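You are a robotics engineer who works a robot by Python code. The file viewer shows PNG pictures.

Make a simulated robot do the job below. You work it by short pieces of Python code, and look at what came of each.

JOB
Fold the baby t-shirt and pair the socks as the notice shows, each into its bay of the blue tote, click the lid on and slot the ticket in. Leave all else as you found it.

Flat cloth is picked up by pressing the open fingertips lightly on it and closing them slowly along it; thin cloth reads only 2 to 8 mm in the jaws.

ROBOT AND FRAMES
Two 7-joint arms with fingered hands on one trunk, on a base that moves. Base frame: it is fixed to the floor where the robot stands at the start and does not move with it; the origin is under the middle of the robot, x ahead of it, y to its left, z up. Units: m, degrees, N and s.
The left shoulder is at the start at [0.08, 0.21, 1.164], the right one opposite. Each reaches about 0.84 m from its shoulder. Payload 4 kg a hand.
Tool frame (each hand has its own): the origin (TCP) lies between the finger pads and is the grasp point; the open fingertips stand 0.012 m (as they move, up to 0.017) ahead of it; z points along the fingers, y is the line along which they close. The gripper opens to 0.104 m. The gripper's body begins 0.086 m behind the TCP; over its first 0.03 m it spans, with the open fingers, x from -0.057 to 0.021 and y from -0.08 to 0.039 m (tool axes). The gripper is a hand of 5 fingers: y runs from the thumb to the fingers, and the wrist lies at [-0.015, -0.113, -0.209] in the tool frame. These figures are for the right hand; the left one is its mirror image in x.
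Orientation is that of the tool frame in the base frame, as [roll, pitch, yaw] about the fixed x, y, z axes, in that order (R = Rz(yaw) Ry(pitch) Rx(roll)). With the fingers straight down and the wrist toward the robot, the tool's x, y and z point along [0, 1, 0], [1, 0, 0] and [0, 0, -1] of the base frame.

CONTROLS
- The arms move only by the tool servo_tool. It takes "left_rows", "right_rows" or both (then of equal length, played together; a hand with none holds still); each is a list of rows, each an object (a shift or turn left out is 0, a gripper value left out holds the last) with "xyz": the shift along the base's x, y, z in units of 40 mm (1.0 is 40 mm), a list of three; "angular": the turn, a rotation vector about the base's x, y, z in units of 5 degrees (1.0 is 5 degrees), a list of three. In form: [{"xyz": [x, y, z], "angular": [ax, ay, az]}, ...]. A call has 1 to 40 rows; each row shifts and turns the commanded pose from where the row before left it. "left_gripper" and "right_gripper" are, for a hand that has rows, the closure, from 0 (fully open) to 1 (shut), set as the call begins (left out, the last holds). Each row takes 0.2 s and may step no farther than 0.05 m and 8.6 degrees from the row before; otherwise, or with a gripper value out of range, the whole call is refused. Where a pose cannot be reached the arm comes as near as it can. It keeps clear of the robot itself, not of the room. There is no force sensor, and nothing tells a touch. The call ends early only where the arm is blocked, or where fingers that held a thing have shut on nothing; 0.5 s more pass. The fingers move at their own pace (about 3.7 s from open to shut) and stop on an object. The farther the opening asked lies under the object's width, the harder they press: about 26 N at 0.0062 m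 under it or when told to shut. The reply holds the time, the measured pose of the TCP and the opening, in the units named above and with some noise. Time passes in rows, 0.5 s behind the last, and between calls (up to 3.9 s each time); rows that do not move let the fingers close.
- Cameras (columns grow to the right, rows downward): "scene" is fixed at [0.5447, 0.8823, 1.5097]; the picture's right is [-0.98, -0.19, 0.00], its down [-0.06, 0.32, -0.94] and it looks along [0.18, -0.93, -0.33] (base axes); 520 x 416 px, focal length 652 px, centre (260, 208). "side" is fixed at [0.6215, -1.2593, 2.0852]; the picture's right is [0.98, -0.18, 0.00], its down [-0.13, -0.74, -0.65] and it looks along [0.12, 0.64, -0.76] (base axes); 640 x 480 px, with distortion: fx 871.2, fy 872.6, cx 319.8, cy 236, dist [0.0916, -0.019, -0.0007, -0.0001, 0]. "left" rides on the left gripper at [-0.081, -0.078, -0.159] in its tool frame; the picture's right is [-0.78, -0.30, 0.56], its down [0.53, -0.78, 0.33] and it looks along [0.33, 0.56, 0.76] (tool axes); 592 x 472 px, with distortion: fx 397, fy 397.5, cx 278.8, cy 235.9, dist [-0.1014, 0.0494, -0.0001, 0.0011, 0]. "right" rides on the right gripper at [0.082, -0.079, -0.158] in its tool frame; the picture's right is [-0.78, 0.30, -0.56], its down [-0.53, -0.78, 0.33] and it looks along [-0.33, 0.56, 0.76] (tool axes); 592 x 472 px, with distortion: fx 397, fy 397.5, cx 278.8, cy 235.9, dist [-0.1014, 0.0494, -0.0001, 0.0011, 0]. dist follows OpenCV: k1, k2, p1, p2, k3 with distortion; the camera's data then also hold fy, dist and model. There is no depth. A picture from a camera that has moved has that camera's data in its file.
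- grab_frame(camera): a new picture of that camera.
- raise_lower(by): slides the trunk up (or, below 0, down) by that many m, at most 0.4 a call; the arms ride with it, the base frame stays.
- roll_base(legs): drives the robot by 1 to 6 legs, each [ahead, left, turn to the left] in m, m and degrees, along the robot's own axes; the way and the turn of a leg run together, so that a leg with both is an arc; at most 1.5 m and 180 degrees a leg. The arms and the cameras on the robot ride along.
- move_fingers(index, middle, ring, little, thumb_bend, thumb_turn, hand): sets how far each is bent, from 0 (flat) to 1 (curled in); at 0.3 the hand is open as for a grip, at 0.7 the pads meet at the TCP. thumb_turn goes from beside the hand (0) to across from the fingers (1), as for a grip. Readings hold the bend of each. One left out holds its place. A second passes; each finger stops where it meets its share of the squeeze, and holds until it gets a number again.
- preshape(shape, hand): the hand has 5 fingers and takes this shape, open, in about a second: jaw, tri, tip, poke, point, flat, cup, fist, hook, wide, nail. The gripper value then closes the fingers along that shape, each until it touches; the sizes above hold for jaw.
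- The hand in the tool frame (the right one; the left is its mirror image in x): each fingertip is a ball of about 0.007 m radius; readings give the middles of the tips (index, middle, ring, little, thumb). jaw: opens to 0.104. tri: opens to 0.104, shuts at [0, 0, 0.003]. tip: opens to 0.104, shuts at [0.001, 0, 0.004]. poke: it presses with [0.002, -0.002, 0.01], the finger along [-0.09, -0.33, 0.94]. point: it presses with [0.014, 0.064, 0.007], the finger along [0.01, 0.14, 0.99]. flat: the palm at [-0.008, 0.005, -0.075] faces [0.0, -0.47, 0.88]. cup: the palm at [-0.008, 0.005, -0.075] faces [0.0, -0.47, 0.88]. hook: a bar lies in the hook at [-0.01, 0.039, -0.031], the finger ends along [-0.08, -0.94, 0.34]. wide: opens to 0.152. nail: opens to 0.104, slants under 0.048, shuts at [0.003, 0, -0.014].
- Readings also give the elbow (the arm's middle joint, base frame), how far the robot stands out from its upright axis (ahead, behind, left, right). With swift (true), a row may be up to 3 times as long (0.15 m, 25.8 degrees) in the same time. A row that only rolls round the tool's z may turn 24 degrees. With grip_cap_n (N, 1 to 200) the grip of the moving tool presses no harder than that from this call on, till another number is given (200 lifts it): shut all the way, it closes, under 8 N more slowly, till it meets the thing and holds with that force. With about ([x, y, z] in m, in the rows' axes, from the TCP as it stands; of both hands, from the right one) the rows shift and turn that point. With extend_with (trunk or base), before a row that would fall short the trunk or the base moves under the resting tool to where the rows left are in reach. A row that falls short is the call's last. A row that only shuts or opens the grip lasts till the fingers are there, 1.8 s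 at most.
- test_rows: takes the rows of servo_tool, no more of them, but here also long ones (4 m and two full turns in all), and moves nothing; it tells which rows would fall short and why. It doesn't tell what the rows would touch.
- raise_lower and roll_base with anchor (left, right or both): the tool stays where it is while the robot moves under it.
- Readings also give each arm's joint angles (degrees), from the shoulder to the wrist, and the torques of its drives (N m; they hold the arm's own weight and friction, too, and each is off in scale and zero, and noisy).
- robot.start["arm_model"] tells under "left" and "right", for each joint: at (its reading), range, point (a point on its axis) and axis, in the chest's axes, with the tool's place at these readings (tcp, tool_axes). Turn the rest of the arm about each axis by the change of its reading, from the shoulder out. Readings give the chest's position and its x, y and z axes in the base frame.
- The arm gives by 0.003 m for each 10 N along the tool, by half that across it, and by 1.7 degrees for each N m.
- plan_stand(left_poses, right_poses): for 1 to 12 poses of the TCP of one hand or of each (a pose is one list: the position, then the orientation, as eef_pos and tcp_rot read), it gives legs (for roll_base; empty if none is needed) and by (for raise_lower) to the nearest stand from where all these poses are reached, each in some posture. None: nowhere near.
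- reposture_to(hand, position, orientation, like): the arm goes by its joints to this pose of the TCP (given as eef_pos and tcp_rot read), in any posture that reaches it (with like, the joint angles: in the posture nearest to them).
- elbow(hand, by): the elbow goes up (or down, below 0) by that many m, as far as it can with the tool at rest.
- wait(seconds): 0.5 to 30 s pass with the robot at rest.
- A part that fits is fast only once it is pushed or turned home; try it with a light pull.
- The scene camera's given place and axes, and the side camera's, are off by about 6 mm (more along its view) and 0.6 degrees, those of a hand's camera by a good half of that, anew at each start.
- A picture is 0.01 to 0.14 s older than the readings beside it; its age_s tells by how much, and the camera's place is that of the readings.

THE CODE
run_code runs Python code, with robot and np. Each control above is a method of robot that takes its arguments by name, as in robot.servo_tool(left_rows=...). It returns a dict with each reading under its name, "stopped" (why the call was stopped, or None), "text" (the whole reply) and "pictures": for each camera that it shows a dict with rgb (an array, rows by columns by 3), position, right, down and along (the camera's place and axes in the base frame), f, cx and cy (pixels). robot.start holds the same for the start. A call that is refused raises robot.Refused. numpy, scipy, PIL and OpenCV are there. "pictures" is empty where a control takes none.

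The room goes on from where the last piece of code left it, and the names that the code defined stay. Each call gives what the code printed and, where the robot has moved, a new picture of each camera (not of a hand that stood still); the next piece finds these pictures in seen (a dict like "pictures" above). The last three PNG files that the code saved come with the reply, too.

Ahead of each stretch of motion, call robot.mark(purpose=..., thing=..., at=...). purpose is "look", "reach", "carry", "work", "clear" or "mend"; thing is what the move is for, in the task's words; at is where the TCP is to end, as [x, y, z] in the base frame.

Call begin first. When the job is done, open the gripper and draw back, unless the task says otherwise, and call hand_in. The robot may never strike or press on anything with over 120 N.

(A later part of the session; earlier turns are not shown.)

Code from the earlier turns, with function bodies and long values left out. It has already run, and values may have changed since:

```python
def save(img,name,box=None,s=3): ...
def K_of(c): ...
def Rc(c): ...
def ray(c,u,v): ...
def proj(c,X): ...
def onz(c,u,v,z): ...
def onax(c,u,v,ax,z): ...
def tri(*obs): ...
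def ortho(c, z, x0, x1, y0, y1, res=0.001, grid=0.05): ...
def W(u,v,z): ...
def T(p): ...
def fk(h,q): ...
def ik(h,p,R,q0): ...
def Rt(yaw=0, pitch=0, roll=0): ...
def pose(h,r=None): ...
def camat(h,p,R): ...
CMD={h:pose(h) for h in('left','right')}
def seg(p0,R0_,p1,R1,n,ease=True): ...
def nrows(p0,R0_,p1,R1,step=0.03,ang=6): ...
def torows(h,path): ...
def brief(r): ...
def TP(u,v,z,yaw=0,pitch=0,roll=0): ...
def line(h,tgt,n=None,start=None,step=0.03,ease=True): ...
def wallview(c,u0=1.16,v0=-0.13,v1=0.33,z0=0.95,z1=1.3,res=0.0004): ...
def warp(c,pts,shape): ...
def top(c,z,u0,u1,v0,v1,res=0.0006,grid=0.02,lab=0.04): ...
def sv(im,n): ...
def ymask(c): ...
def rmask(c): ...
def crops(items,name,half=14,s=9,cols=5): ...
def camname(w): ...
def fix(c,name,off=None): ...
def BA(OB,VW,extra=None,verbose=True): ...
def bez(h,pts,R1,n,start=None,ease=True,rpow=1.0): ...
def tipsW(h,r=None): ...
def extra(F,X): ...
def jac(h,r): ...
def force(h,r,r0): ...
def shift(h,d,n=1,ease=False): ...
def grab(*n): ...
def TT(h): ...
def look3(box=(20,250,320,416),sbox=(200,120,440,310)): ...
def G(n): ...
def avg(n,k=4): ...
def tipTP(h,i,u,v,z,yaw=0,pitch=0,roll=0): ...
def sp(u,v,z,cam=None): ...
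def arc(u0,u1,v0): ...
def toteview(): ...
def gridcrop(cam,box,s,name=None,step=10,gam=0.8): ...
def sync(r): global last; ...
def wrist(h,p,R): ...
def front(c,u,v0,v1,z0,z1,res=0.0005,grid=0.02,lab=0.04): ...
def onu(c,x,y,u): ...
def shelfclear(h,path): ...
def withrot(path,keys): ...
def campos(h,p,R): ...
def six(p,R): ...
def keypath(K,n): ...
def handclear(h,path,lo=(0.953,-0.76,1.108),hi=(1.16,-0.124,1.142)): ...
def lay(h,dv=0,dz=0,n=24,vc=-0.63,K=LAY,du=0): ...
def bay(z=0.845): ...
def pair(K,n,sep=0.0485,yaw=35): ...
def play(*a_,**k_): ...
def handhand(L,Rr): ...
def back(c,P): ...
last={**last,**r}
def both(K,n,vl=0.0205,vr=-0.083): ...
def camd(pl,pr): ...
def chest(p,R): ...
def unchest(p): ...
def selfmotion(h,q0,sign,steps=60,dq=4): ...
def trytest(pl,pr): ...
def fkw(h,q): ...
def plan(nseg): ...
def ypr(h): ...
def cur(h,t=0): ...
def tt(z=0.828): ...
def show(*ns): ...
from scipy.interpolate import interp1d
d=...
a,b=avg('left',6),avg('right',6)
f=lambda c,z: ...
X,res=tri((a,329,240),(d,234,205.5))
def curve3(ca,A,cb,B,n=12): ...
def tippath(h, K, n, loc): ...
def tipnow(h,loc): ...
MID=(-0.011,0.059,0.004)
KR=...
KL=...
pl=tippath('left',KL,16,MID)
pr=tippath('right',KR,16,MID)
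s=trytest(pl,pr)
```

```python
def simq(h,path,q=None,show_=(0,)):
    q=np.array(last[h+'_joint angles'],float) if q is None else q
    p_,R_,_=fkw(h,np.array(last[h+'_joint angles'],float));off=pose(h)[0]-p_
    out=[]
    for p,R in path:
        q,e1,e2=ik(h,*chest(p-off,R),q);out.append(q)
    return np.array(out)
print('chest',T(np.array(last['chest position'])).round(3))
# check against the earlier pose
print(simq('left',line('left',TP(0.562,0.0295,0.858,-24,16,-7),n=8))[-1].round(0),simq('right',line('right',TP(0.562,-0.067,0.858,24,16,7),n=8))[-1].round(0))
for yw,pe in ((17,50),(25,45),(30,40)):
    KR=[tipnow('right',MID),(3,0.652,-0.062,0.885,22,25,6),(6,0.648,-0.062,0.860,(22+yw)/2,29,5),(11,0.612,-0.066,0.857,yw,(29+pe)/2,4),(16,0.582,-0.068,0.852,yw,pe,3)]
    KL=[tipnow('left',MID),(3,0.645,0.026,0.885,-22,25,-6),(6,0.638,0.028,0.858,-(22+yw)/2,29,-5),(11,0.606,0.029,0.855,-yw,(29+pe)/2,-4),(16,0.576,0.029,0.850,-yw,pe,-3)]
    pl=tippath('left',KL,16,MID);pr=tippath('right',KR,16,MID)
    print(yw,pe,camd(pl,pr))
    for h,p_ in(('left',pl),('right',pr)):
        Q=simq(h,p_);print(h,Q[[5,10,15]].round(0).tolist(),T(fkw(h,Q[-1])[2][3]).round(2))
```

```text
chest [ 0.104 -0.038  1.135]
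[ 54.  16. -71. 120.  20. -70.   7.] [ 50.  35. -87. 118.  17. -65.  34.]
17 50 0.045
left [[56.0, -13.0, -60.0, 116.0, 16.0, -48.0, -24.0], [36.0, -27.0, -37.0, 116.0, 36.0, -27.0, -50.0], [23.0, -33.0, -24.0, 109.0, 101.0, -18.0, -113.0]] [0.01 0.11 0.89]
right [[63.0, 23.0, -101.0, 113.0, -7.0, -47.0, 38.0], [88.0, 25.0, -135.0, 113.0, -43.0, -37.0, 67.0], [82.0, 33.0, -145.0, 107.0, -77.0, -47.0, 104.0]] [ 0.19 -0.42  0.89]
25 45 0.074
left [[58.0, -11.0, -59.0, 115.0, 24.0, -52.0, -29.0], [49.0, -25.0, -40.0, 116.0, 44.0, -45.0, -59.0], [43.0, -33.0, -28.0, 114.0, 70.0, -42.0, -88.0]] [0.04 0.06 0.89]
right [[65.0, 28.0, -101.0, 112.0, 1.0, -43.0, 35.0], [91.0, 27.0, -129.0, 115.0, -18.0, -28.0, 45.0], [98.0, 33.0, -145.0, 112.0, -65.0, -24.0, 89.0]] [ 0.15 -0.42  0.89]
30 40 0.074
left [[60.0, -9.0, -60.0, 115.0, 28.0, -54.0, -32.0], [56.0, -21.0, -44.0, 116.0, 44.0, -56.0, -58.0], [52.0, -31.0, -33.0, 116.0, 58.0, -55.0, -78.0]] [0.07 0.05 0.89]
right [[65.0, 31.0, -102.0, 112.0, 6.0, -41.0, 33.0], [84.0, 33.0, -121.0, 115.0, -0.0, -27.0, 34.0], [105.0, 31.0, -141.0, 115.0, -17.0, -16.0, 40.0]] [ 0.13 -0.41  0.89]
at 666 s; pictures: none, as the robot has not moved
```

```python
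def simq(h,path,q=None,db=(0,0,0)):
    q0=np.array(last[h+'_joint angles'],float);q=q0 if q is None else q
    off=pose(h)[0]-fkw(h,q0)[0];out=[]
    for p,R in path:
        q,e1,e2=ik(h,*chest(p-off-W(*db),R),q);out.append(np.r_[q,e1])
    return np.array(out)
yw,pe=22,48
KR=[tipnow('right',MID),(3,0.652,-0.062,0.885,22,25,6),(6,0.648,-0.062,0.860,22,29,5),(11,0.612,-0.066,0.857,yw,(29+pe)/2,4),(16,0.582,-0.068,0.852,yw,pe,3)]
KL=[tipnow('left',MID),(3,0.645,0.026,0.885,-22,25,-6),(6,0.638,0.028,0.858,-22,29,-5),(11,0.606,0.029,0.855,-yw,(29+pe)/2,-4),(16,0.576,0.029,0.850,-yw,pe,-3)]
pl=tippath('left',KL,16,MID);pr=tippath('right',KR,16,MID);print(camd(pl,pr),handhand(pl,pr))
K=[(0,*T(pr[-1][0])[[0,2]],22,48,3),(1,0.57,0.84,22,50,3),(2,0.64,0.95,22,35,5),(3,0.75,1.0,23,18,7),(4,0.77,0.975,23,18,7),(5,0.66,0.92,22,35,5),(6,0.59,0.85,22,50,3),(7,0.60,0.825,22,58,3)]
ql,qr=both(K,28,vl=0.029,vr=-0.067)
for db in ((-0.10,0,0),(-0.10,0.02,0),(-0.13,0.02,0)):
  print(db)
  for h,p_,q_ in(('left',pl,ql),('right',pr,qr)):
    q=np.array(last[h+'_joint angles'],float)
    for s_ in np.linspace(0.1,1,10): q=simq(h,[CMD[h]],q,np.array(db)*s_)[-1,:7]
    Q=simq(h,p_+q_,q,db);print(h,q.round(0));print(Q[[5,15,19,27,31,39,43]].round(0))
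```

```text
0.074 0.018
(-0.1, 0, 0)
left [ 32.  43. -56.  96.  30. -60.  18.]
[[  43.   24.  -64.   97.   21.  -41.    7.    0.]
 [  55.  -13.  -53.   98.   68.  -26.  -77.    0.]
 [  52.    1.  -61.   96.   55.  -16.  -51.    0.]
 [   9.   71.  -33.   51.   43.  -60.   -1.    0.]
 [   7.   72.  -33.   44.   44.  -55.   -5.    0.]
 [  37.    7.  -49.   94.   46.  -15.  -37.    0.]
 [  28.    6.  -39.   83.  129.  -13. -122.    0.]]
right [ 32.  52. -69.  95.  29. -56.  34.]
[[  38.   36.  -75.   93.   10.  -39.   33.    0.]
 [  95.   10. -120.   96.  -19.   -7.   31.    0.]
 [  58.   11.  -84.   94.  -17.   -9.   31.    0.]
 [  12.   79.  -57.   49.   57.  -51.   11.    0.]
 [   8.   78.  -56.   41.   59.  -47.    5.    0.]
 [  41.   13.  -65.   92.   -5.  -11.   19.    0.]
 [  29.    9.  -50.   81.   -2.    8.   12.    0.]]
(-0.1, 0.02, 0)
left [ 29.  43. -57.  96.  27. -60.  21.]
[[ 39.  25. -64.  96.  16. -41.  13.   0.]
 [ 47. -11. -51.  98.  65. -19. -71.   0.]
 [ 42.   2. -56.  95.  43. -12. -38.   0.]
 [  6.  71. -31.  51.  39. -60.   0.   0.]
 [  4.  72. -30.  43.  41. -54.  -4.   0.]
 [ 30.   7. -46.  93.  33. -13. -25.   0.]
 [ 53.  18. -82.  82.  45.  11. -25.   0.]]
right [ 35.  52. -69.  95.  31. -56.  31.]
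[[  43.   36.  -76.   94.   14.  -38.   28.    0.]
 [  96.   13. -120.   97.   -8.   -6.   22.    0.]
 [  67.   13.  -90.   95.   -6.   -8.   22.    0.]
 [  14.   79.  -56.   51.   58.  -52.    9.    0.]
 [  11.   78.  -56.   43.   60.  -47.    3.    0.]
 [  51.   14.  -74.   93.    5.  -10.   12.    0.]
 [  48.   12.  -70.   82.    6.    9.    9.    0.]]
(-0.13, 0.02, 0)
left [ 26.  47. -55.  88.  30. -57.  20.]
[[ 34.  30. -60.  90.  18. -38.  14.   0.]
 [ 78.   9. -98.  93.  20.  -6.  -7.   0.]
 [ 43.  13. -64.  90.  14.  -8.   1.   0.]
 [  5.  78. -40.  38.  50. -53.  -2.   0.]
 [  2.  80. -38.  27.  53. -47.  -9.   0.]
 [ 32.  16. -53.  87.  18. -10.  -3.   0.]
 [ 35.  18. -60.  76.  20.  10.  -2.   0.]]
right [ 32.  55. -67.  88.  34. -52.  29.]
[[ 37.  40. -72.  87.  17. -35.  28.   0.]
 [ 71.  13. -94.  92.  -0.  -6.  16.   0.]
 [ 48.  16. -72.  89.  -2.  -8.  20.   0.]
 [  8.  81. -51.  38.  60. -50.  -0.   0.]
 [  4.  81. -49.  27.  63. -45.  -8.   0.]
 [ 37.  18. -59.  87.  10.  -9.   9.   0.]
 [ 33.  17. -57.  76.  10.  10.   7.   0.]]
at 666 s; pictures: none, as the robot has not moved
```

```python
robot.mark(purpose="mend",thing="baby t-shirt",at=CMD['right'][0].tolist())
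keep=dict(CMD)
r=robot.roll_base(legs=[[-0.12,0.02,0]],anchor='both');sync(r)
yw,pe=22,46
KR=[tipnow('right',MID),(3,0.652,-0.062,0.885,22,25,6),(6,0.648,-0.062,0.860,22,29,5),(11,0.612,-0.066,0.857,yw,(29+pe)/2,4),(16,0.584,-0.068,0.852,yw,pe,3)]
KL=[tipnow('left',MID),(3,0.645,0.026,0.885,-22,25,-6),(6,0.638,0.028,0.858,-22,29,-5),(11,0.606,0.029,0.855,-yw,(29+pe)/2,-4),(16,0.578,0.029,0.850,-yw,pe,-3)]
pl=tippath('left',KL,16,MID);pr=tippath('right',KR,16,MID);print(camd(pl,pr),handhand(pl,pr),trytest(pl,pr))
K=[(0,*T(pr[-1][0])[[0,2]],22,46,3),(1,0.57,0.84,22,50,3),(2,0.64,0.95,22,35,5),(3,0.75,1.0,23,18,7),(4,0.77,0.975,23,18,7),(5,0.66,0.92,22,35,5),(6,0.59,0.85,22,50,3),(7,0.60,0.825,22,58,3)]
ql,qr=both(K,28,vl=0.029,vr=-0.067)
for h,p_,q_ in(('left',pl,ql),('right',pr,qr)):
    Q=simq(h,p_+q_);print(h);print(Q[[5,15,19,27,31,39,43]].round(0))
```

```text
t=669.3 stopped=None
 left T=[0.5966 0.0279 0.9001] cmd=[0.5966 0.0279 0.9001] gap=0.0721 elbowT=[0.239 0.3   0.917] q=[27.1, 45.9, -55.3, 90.9, 29.3, -58.5, 20.4]
 right T=[ 0.5969 -0.0691  0.8992] cmd=[ 0.5969 -0.0691  0.8992] gap=0.0702 elbowT=[ 0.25  -0.375  0.951] q=[33.3, 53.8, -68.3, 90.9, 33.3, -53.1, 29.6]
base [-0.0231 -0.0193  0.    ] -6.3 [-0.509, 0.331]
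0.075 0.018 every row is in reach
left
[[ 36.  28. -61.  92.  18. -39.  14.   0.]
 [ 59.  -5. -66.  96.  51. -19. -53.   0.]
 [ 38.   8. -54.  92.  35. -11. -25.   0.]
 [  4.  74. -30.  43.  41. -57.  -3.   0.]
 [  2.  76. -29.  33.  43. -51.  -8.   0.]
 [ 28.  12. -45.  89.  30. -12. -18.   0.]
 [ 43.  18. -71.  79.  36.  10. -16.   0.]]
right
[[ 39.  38. -74.  90.  16. -36.  29.   0.]
 [ 75.  14. -99.  95.  -1. -10.  18.   0.]
 [ 53.  15. -77.  92.  -3.  -8.  21.   0.]
 [ 10.  80. -53.  43.  59. -51.   3.   0.]
 [  6.  80. -51.  33.  61. -46.  -3.   0.]
 [ 41.  17. -63.  89.   8. -10.  10.   0.]
 [ 37.  15. -60.  78.   8.   9.   8.   0.]]
at 669 s; pictures: scene, side
```

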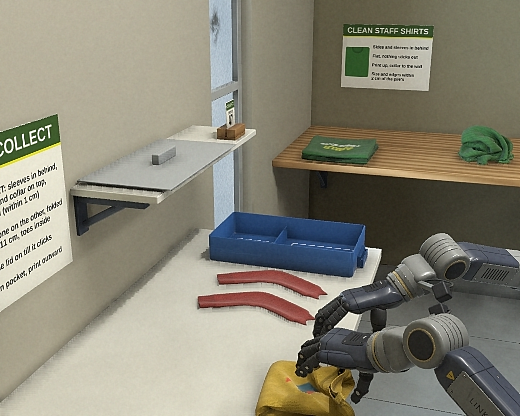

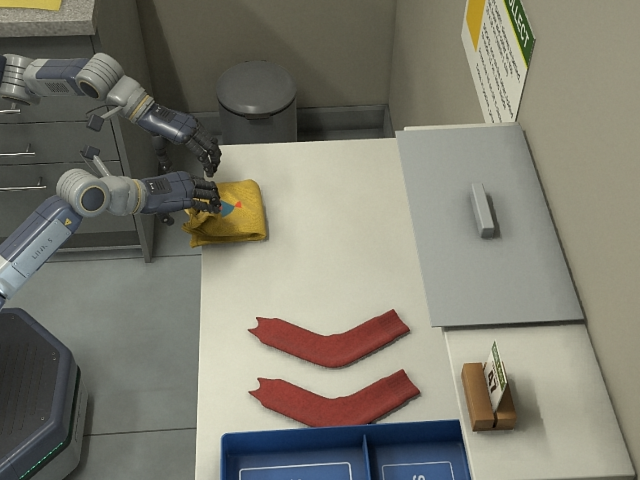

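```python
robot.mark(purpose="mend",thing="baby t-shirt",at=W(0.56,-0.067,0.826).tolist())
r=robot.elbow(hand='left',by=0.05);sync(r)
def midloc(g): return (-0.011,0.059-0.052*g,0.004+0.012*g*(1-g))
def tippath(h,K,n,gs):
    sg=np.array([-1,1,1] if h=='left' else [1,1,1])
    return [(p-R@(np.array(midloc(g))*sg),R) for (p,R),g in zip(keypath(K,n),gs)]
gs=list(np.maximum(0.05,0.32-0.054*np.arange(1,8)))+list(np.minimum(0.45,0.05+0.054*np.arange(0,11)))
KR=[tipnow('right',midloc(0.32)),(3.5,0.654,-0.062,0.886,22,25,6),(7,0.648,-0.062,0.860,22,29,5),(12.5,0.612,-0.066,0.857,22,37,4),(18,0.582,-0.068,0.852,22,46,3)]
KL=[tipnow('left',midloc(0.32)),(3.5,0.647,0.026,0.886,-22,25,-6),(7,0.638,0.028,0.858,-22,29,-5),(12.5,0.606,0.029,0.855,-22,37,-4),(18,0.576,0.029,0.850,-22,46,-3)]
pl=tippath('left',KL,18,gs);pr=tippath('right',KR,18,gs);s=trytest(pl,pr);print(camd(pl,pr),handhand(pl,pr),s)
QL,QR=simq('left',pl),simq('right',pr);print(QL[[6,12,17]].round(0),QR[[6,12,17]].round(0))
print([T(p+R@[0,-(0.06-0.052*g),0.002]).round(3).tolist() for (p,R),g in zip(pl,gs)][::2])
if 'every' in s and QL[:,1].min()>12 and QR[:,1].min()>12:
    r=play(left=pl[:7],right=pr[:7],lg=0.05,rg=0.05,quiet=True)
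    r=play(left=pl[7:],right=pr[7:],lg=0.45,rg=0.45)
    a,b,d,e=avg('left',3),avg('right',3),avg('side',8),avg('scene',8)
    gridcrop(d,(155,165,285,260),8,'a.png',step=5)
    save(np.hstack([a['rgb'][60:412,180:532],b['rgb'][60:412,40:392]]),'b.png',None,2.2)
    gridcrop(e,(235,330,385,416),7,'c.png',step=10)
    for h in('left','right'):print(h,T(tipsW(h)).round(3))
```

```text
t=670.2 stopped=None
 left T=[0.596  0.0278 0.9004] cmd=[0.596  0.0278 0.9004] gap=0.0721 elbowT=[0.256 0.345 0.965] q=[34.0, 56.8, -71.7, 91.0, 34.1, -52.2, 33.2]
 right T=[ 0.5965 -0.0692  0.8992] cmd=[ 0.5965 -0.0692  0.8992] gap=0.0702 elbowT=[ 0.25  -0.375  0.951] q=[33.3, 53.8, -68.3, 90.9, 33.3, -53.2, 29.6]
base [-0.023  -0.0194  0.    ] -6.3 [-0.509, 0.331]
0.072 0.015 every row is in reach
[[ 42.  40. -78.  92.  15. -36.  32.   0.]
 [ 51.  27. -82.  96.   2. -27.  30.   0.]
 [ 67.  15. -93.  97.  -7. -14.  25.   0.]] [[ 38.  39. -73.  90.  16. -36.  29.   0.]
 [ 48.  26. -77.  95.   5. -27.  25.   0.]
 [ 63.  15. -88.  96.  -1. -14.  19.   0.]]
[[0.558, 0.043, 0.874], [0.553, 0.047, 0.852], [0.544, 0.051, 0.824], [0.539, 0.051, 0.806], [0.536, 0.049, 0.803], [0.534, 0.046, 0.805], [0.532, 0.042, 0.807], [0.532, 0.039, 0.809], [0.525, 0.037, 0.805]]
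STOP time: 674.8
left_eef_pos: [0.5527, -0.0318, 0.8335]
left_tcp_rot: [137.2, 3.2, 61.6]
left_finger_gap: 0.0516
left_shape: jaw
left_bend: [0.49, 0.49, 0.5, 0.49, 0.54, 1.0]
left_fingertips: [[-0.006, 0.034, 0.0034], [0.0106, 0.0351, 0.0043], [0.0281, 0.0339, -0.0004], [0.0418, 0.0364, -0.0122], [0.0002, -0.0343, 0.0031]]
left_joint angles: [57.7, 19.8, -85.5, 96.5, -3.7, -19.3, 27.0]
left_joint torques: [-0.33, 3.1, 1.69, 5.96, -0.19, 1.86, -0.03]
left_elbow: [0.13, 0.274, 0.852]
right_eef_pos: [0.5472, -0.1291, 0.8371]
right_tcp_rot: [137.2, -3.1, 105.7]
right_finger_gap: 0.0564
right_shape: jaw
right_bend: [0.48, 0.48, 0.48, 0.48, 0.49, 1.0]
right_fingertips: [[0.0064, 0.0364, 0.0034], [-0.0114, 0.0351, 0.0034], [-0.0277, 0.0356, 0.0013], [-0.0424, 0.0387, -0.0124], [0.0001, -0.0363, 0.003]]
right_joint angles: [54.5, 19.5, -81.3, 95.9, 0.2, -19.7, 22.6]
right_joint torques: [-0.76, 5.31, 2.36, 7.04, -0.01, 1.08, 0.06]
right_elbow: [0.066, -0.329, 0.851]
left joints allow a turn about the tool's z of: [310.0, -280.0]
right joints allow a turn about the tool's z of: [280.0, -310.0]
trunk travel left (down, up): [-0.509, 0.331]
robot x, y, heading: [-0.025, -0.0166, -6.3]
stands out: [0.62, 0.27, 0.38, 0.37]
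chest position: [-0.0186, -0.0168, 1.1342]
chest axes: [[0.9937, -0.1116, -0.0017], [0.1116, 0.9938, 0.0], [0.0017, -0.0002, 1.0]]
stopped in row 10 (left hand): the held thing left the tool; the commanded pose is now the measured one
t=674.8 stopped=stopped in row 10 (left hand): the held thing left the tool; the commanded pose is now the measured one
 left T=[0.5528 0.0293 0.8335] cmd=[0.5528 0.0293 0.8335] gap=0.0516 elbowT=[0.099 0.287 0.852] q=[57.7, 19.8, -85.5, 96.5, -3.7, -19.3, 27.0]
 right T=[ 0.5581 -0.068   0.8371] cmd=[ 0.5581 -0.068   0.8371] gap=0.0564 elbowT=[ 0.102 -0.32   0.851] q=[54.5, 19.5, -81.3, 95.9, 0.2, -19.7, 22.6]
left [[0.576 0.015 0.854]
 [0.584 0.029 0.854]
 [0.587 0.047 0.855]
 [0.586 0.063 0.865]
 [0.531 0.037 0.808]]
right [[ 0.583 -0.052  0.86 ]
 [ 0.589 -0.069  0.858]
 [ 0.594 -0.085  0.859]
 [ 0.593 -0.102  0.87 ]
 [ 0.535 -0.076  0.81 ]]
at 675 s; pictures: scene, right, left, side, a.png, b.png, c.png
```

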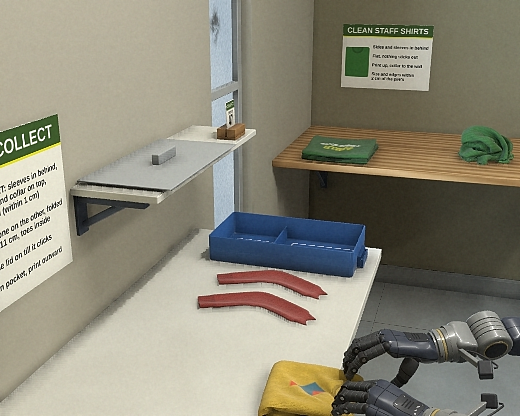

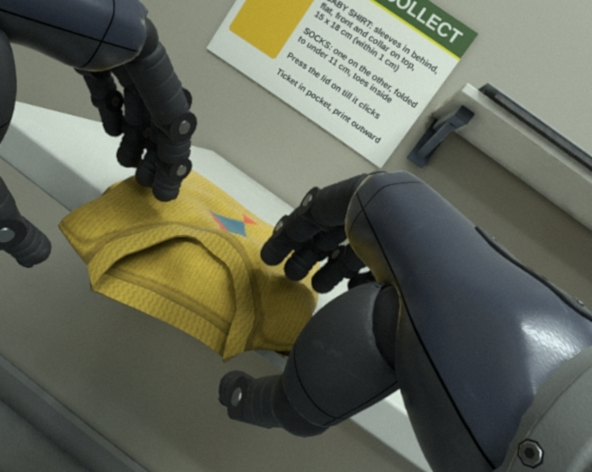

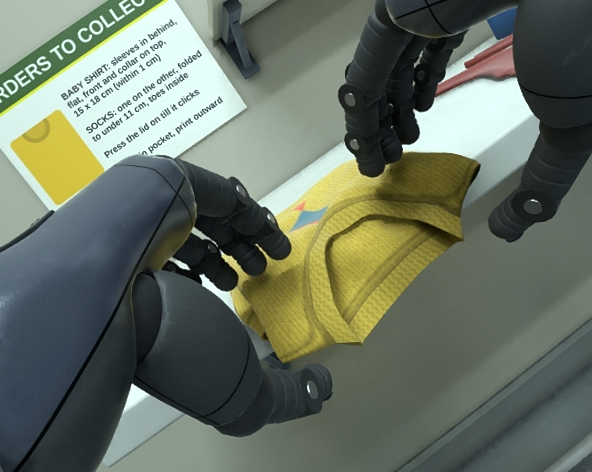

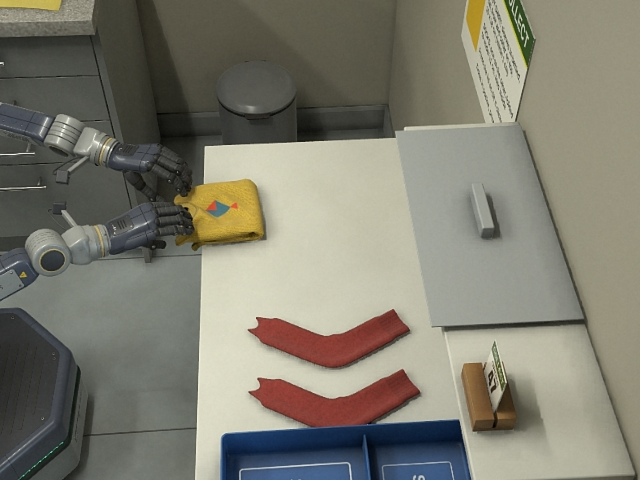

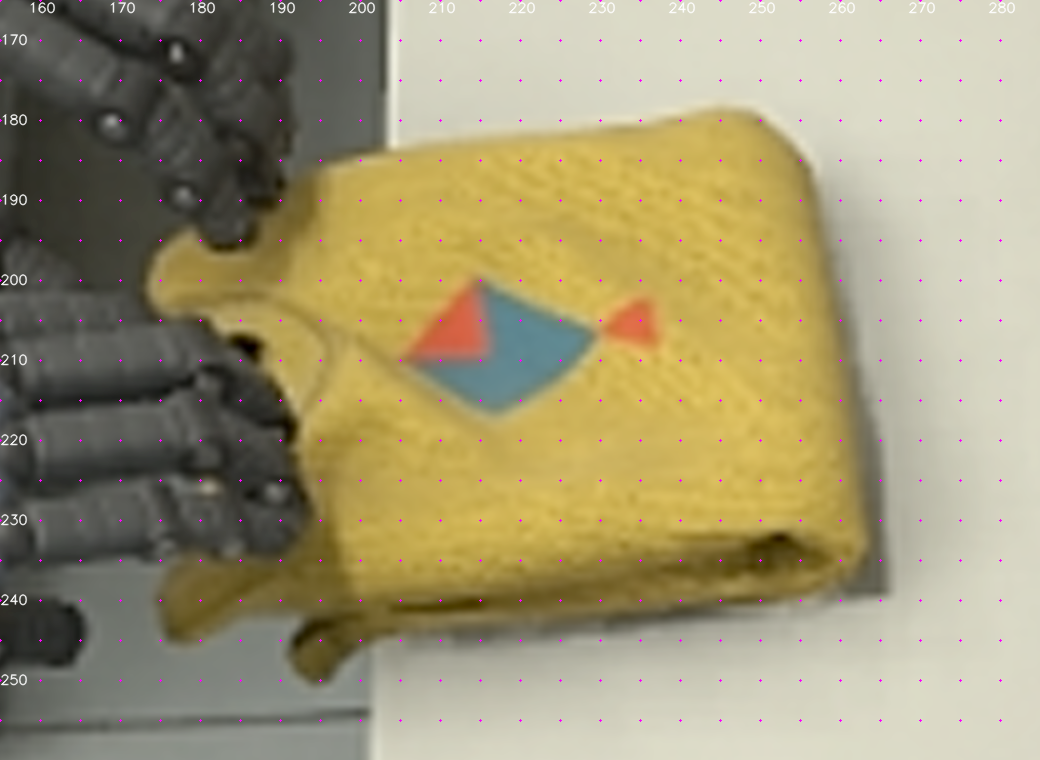

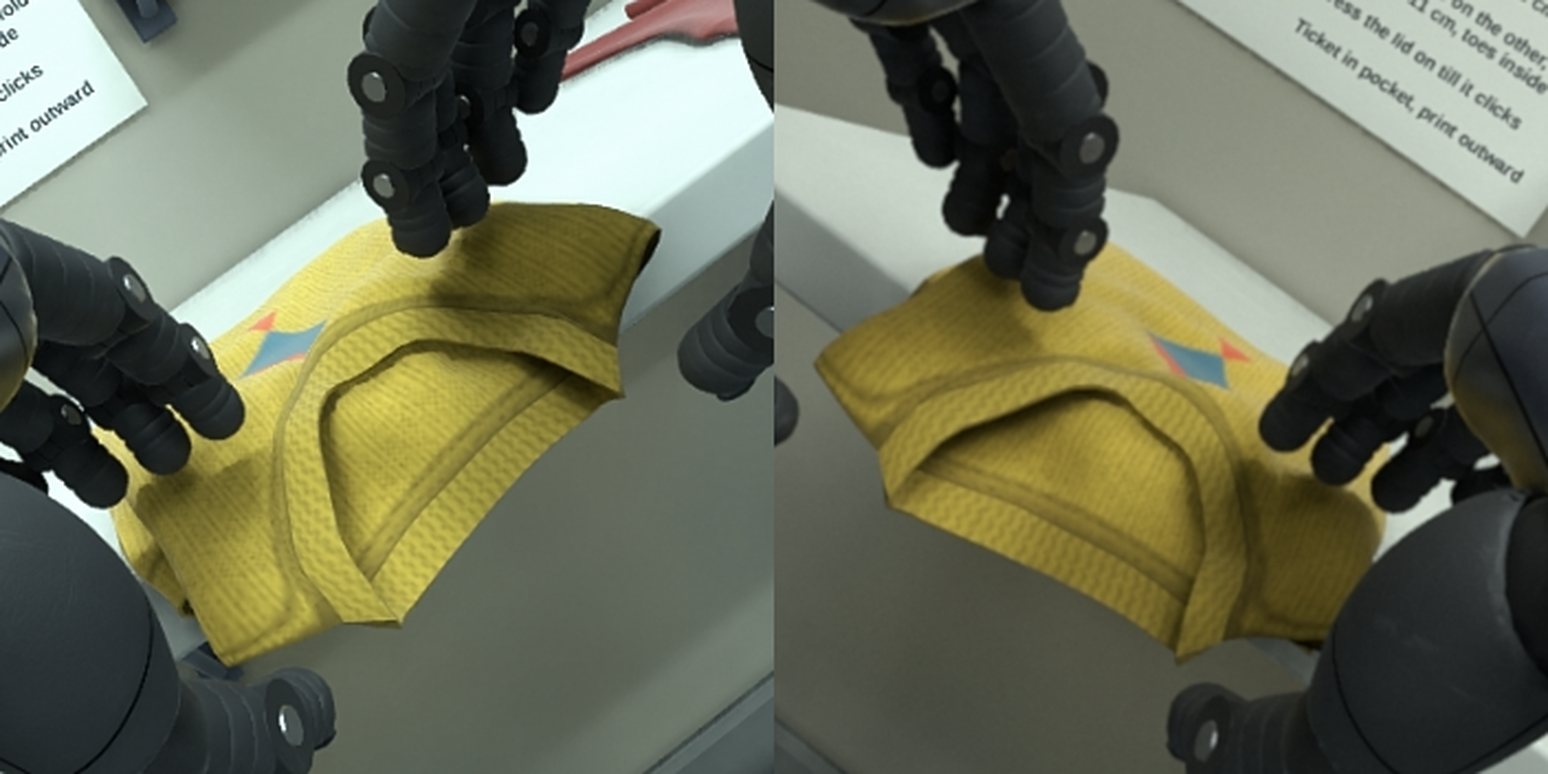

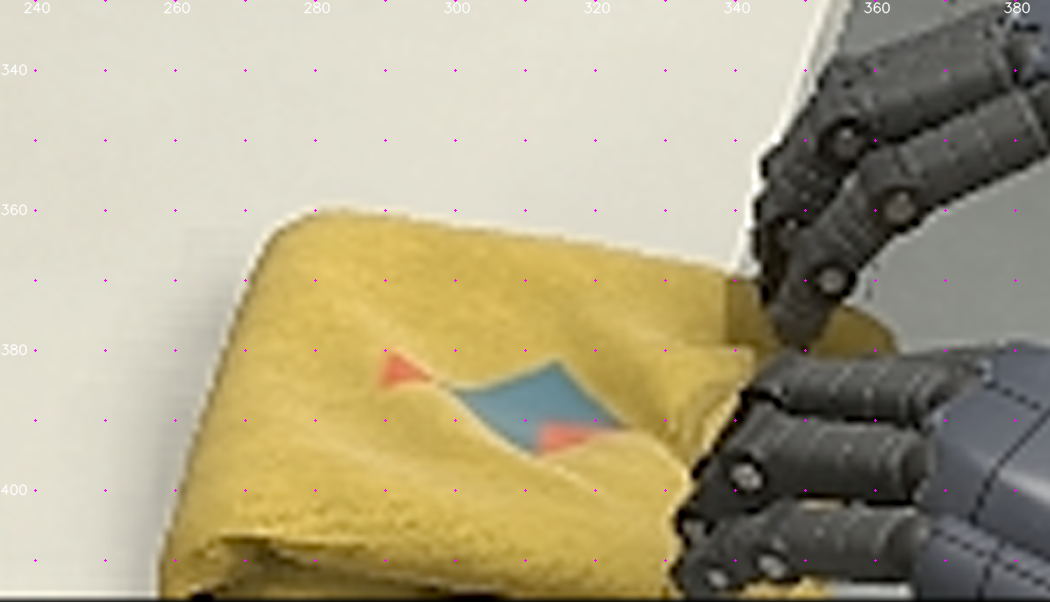

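```python
a,b=avg('left',5),avg('right',5)
gridcrop(a,(220,130,500,390),4,'a.png',step=20);gridcrop(b,(40,150,340,380),4,'b.png',step=20)
pts={}
for n,pa,pb in [('Rcollar',(464,241),(224,360)),('Lcollar',(363,345),(93,291)),('Lshoulder',(283,363),(59,225)),('Rshoulder',(480,165),(288,355))]:
    X,res=tri((a,*pa),(b,*pb));pts[n]=T(X);print(n,T(X).round(3),np.round(res,4))
for p in((263,233),(259.5,205),(256,185),(250,179)):print(T(onz(d,*p,0.835)).round(3))
for n,p in(('head',(205.5,210)),('joint',(230,206.5)),('band',(196.5,210))):print(n,T(onz(d,*p,0.847)).round(3))
print('hemR',T(onz(d,194.5,250,0.812)).round(3),'Rsh',T(onz(d,177,245,0.82)).round(3))
```

```text
Rcollar [ 0.559 -0.065  0.803] [0.0003 0.0003]
Lcollar [0.549 0.009 0.795] [0.0002 0.0002]
Lshoulder [0.556 0.045 0.809] [0.0002 0.0002]
Rshoulder [ 0.549 -0.088  0.833] [0.0018 0.0018]
[ 0.729 -0.083  0.835]
[ 0.724 -0.01   0.835]
[0.718 0.046 0.835]
[0.706 0.063 0.835]
head [ 0.62  -0.028  0.847]
joint [ 0.667 -0.021  0.847]
band [ 0.603 -0.026  0.847]
hemR [ 0.597 -0.098  0.812] Rsh [ 0.565 -0.09   0.82 ]
at 675 s; pictures: a.png, b.png
```

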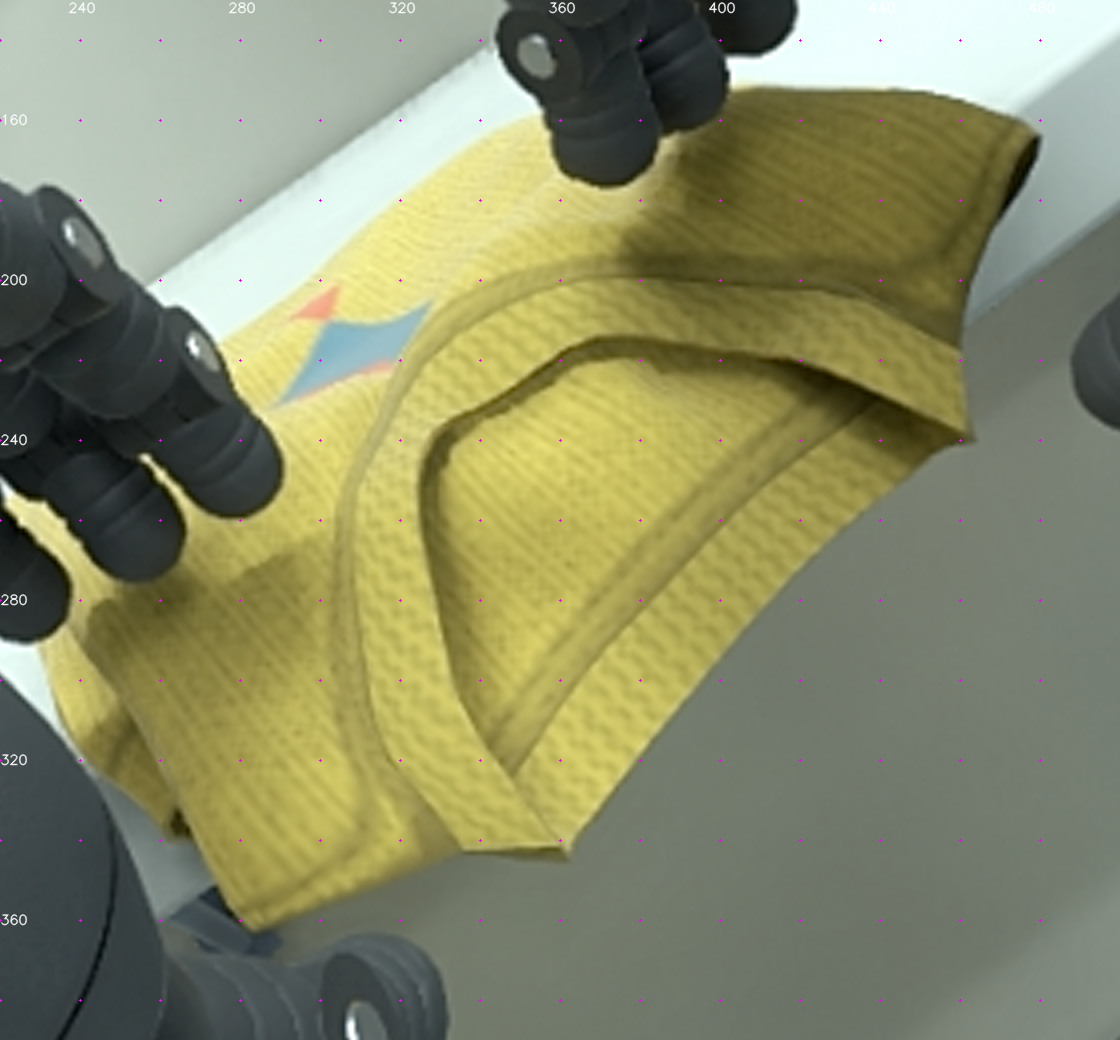

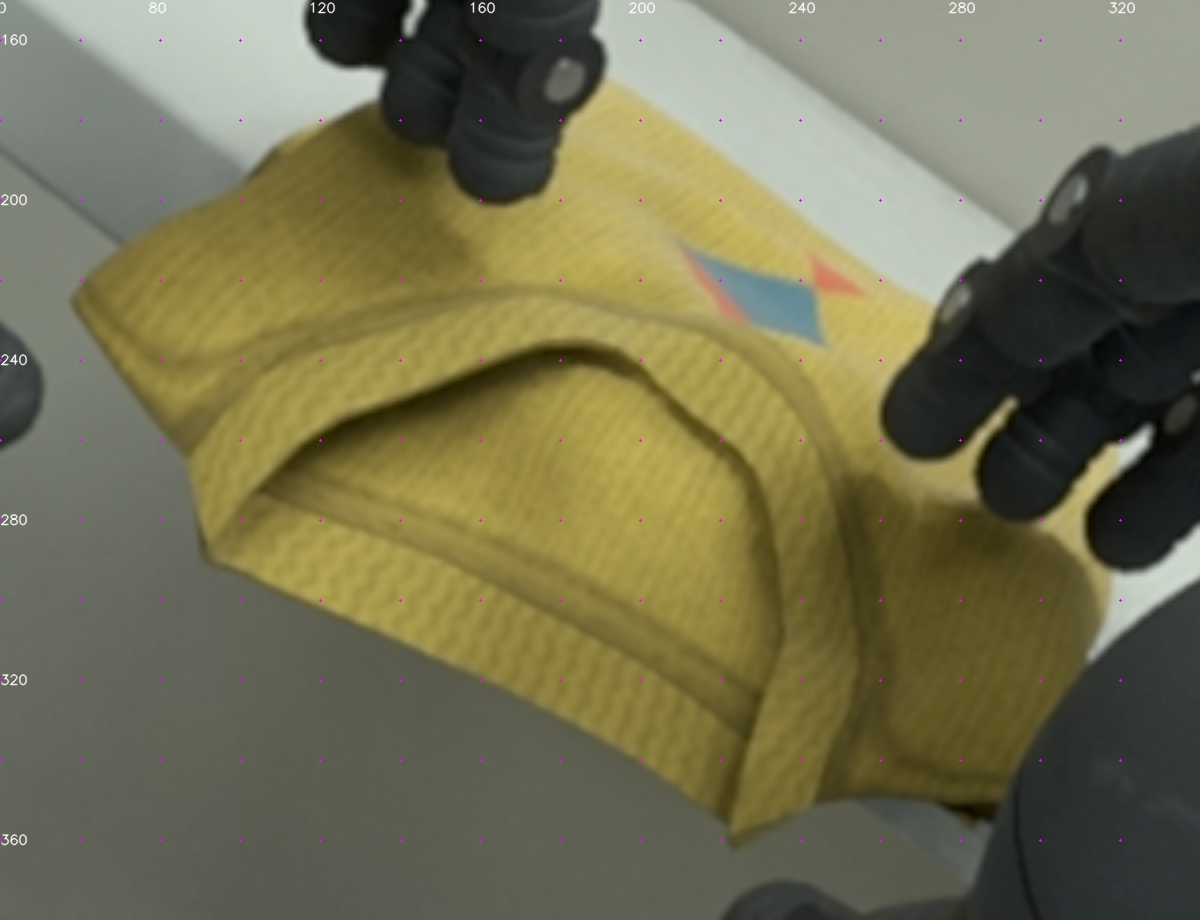

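```python
X,res=tri((a,480,165),(d,177,244));print('Rsh',T(X).round(3),res)
def thloc(g): return np.array((0,-(0.06-0.052*g),0.002+0.012*g*(1-g)))
def thpath(K,n,gs): return [(p-R@thloc(g),R) for (p,R),g in zip(keypath(K,n),gs)]
def thnow(h,g): p,R=CMD[h];return (0,*T(p+R@thloc(g)),*ypr(h))
gs=np.maximum(0.08,0.45-0.054*np.arange(1,13))
KL=[thnow('left',0.45),(4,0.525,0.040,0.782,-22,54,-3),(8,0.548,0.042,0.768,-22,62,-3),(12,0.571,0.041,0.768,-22,65,-3)]
KR=[thnow('right',0.45),(4,0.529,-0.080,0.784,22,54,3),(8,0.552,-0.084,0.770,22,62,3),(12,0.575,-0.084,0.770,22,65,3)]
pl=thpath(KL,12,gs);pr=thpath(KR,12,gs);s=trytest(pl,pr);print(s,camd(pl,pr),handhand(pl,pr))
print([T(p+R@np.array(midloc(g))).round(3).tolist() for (p,R),g in zip(pr,gs)])
QL,QR=simq('left',pl),simq('right',pr);print(QL[[3,7,11]].round(0),QR[[3,7,11]].round(0))
print(T(pl[-1][0]),T(pr[-1][0]))
```

```text
Rsh [ 0.565 -0.096  0.829] [0.001, 0.001]
every row is in reach 0.081 0.024
[[0.589, -0.069, 0.855], [0.587, -0.07, 0.856], [0.587, -0.071, 0.857], [0.588, -0.072, 0.859], [0.59, -0.074, 0.861], [0.596, -0.076, 0.863], [0.603, -0.077, 0.866], [0.608, -0.079, 0.866], [0.612, -0.079, 0.867], [0.616, -0.08, 0.868], [0.621, -0.081, 0.868], [0.626, -0.081, 0.869]]
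[[ 75.  10. -97.  90.  -9.   2.  22.   0.]
 [ 54.   9. -74.  80.  -2.  17.  14.   0.]
 [ 40.  13. -63.  74.   8.  22.   7.   0.]] [[ 71.  11. -93.  90.  -4.   2.  18.   0.]
 [ 54.  11. -74.  79.   2.  17.  12.   0.]
 [ 41.  15. -64.  73.  10.  22.   7.   0.]]
[0.5915 0.0357 0.8198] [ 0.5955 -0.0787  0.8218]
at 675 s; pictures: scene, side
```

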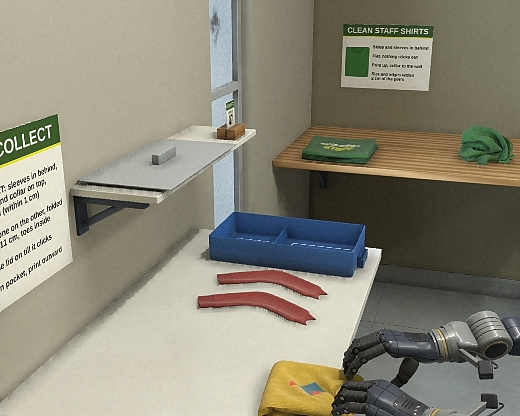

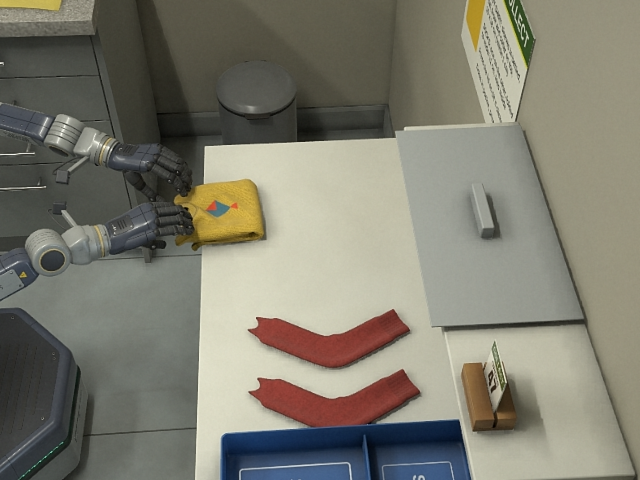

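```python
KL=[thnow('left',0.45),(4,0.530,0.040,0.789,-22,53,-3),(8,0.551,0.042,0.778,-22,60,-3),(12,0.571,0.041,0.777,-22,63,-3)]
KR=[thnow('right',0.45),(4,0.534,-0.080,0.791,22,53,3),(8,0.556,-0.085,0.781,22,60,3),(12,0.577,-0.086,0.780,22,63,3)]
pl=thpath(KL,12,gs);pr=thpath(KR,12,gs);s=trytest(pl,pr);print(s,camd(pl,pr),handhand(pl,pr))
QL,QR=simq('left',pl),simq('right',pr);print(QL[:,1].min(),QR[:,1].min())
if 'every' in s:
    robot.mark(purpose="mend",thing="baby t-shirt",at=pr[-1][0].tolist())
    r=play(left=pl,right=pr,lg=0.08,rg=0.08)
    a,b,d,e=avg('left',3),avg('right',3),avg('side',8),avg('scene',8)
    gridcrop(a,(200,120,520,440),3.4,'a.png',step=20);gridcrop(b,(40,120,360,440),3.4,'b.png',step=20)
    gridcrop(d,(145,165,285,275),7,'c.png',step=5)
    for h in('left','right'):print(h,T(tipsW(h)).round(3))
```

```text
every row is in reach 0.08 0.023
9.574594206124797 11.186213097901017
t=677.7 stopped=None
 left T=[0.5936 0.0346 0.828 ] cmd=[0.5931 0.0349 0.828 ] gap=0.0969 elbowT=[0.093 0.237 0.839] q=[37.5, 12.1, -57.9, 76.5, 1.4, 17.1, 12.2]
 right T=[ 0.5992 -0.0801  0.8311] cmd=[ 0.5991 -0.0799  0.831 ] gap=0.095 elbowT=[ 0.1   -0.285  0.841] q=[40.0, 14.4, -61.2, 76.1, 3.6, 17.0, 12.0]
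left [[0.618 0.021 0.875]
 [0.624 0.036 0.875]
 [0.63  0.053 0.875]
 [0.619 0.073 0.882]
 [0.571 0.041 0.777]]
right [[ 0.624 -0.066  0.879]
 [ 0.631 -0.082  0.877]
 [ 0.633 -0.099  0.879]
 [ 0.626 -0.118  0.885]
 [ 0.577 -0.086  0.779]]
at 678 s; pictures: scene, right, left, side, a.png, b.png, c.png
```

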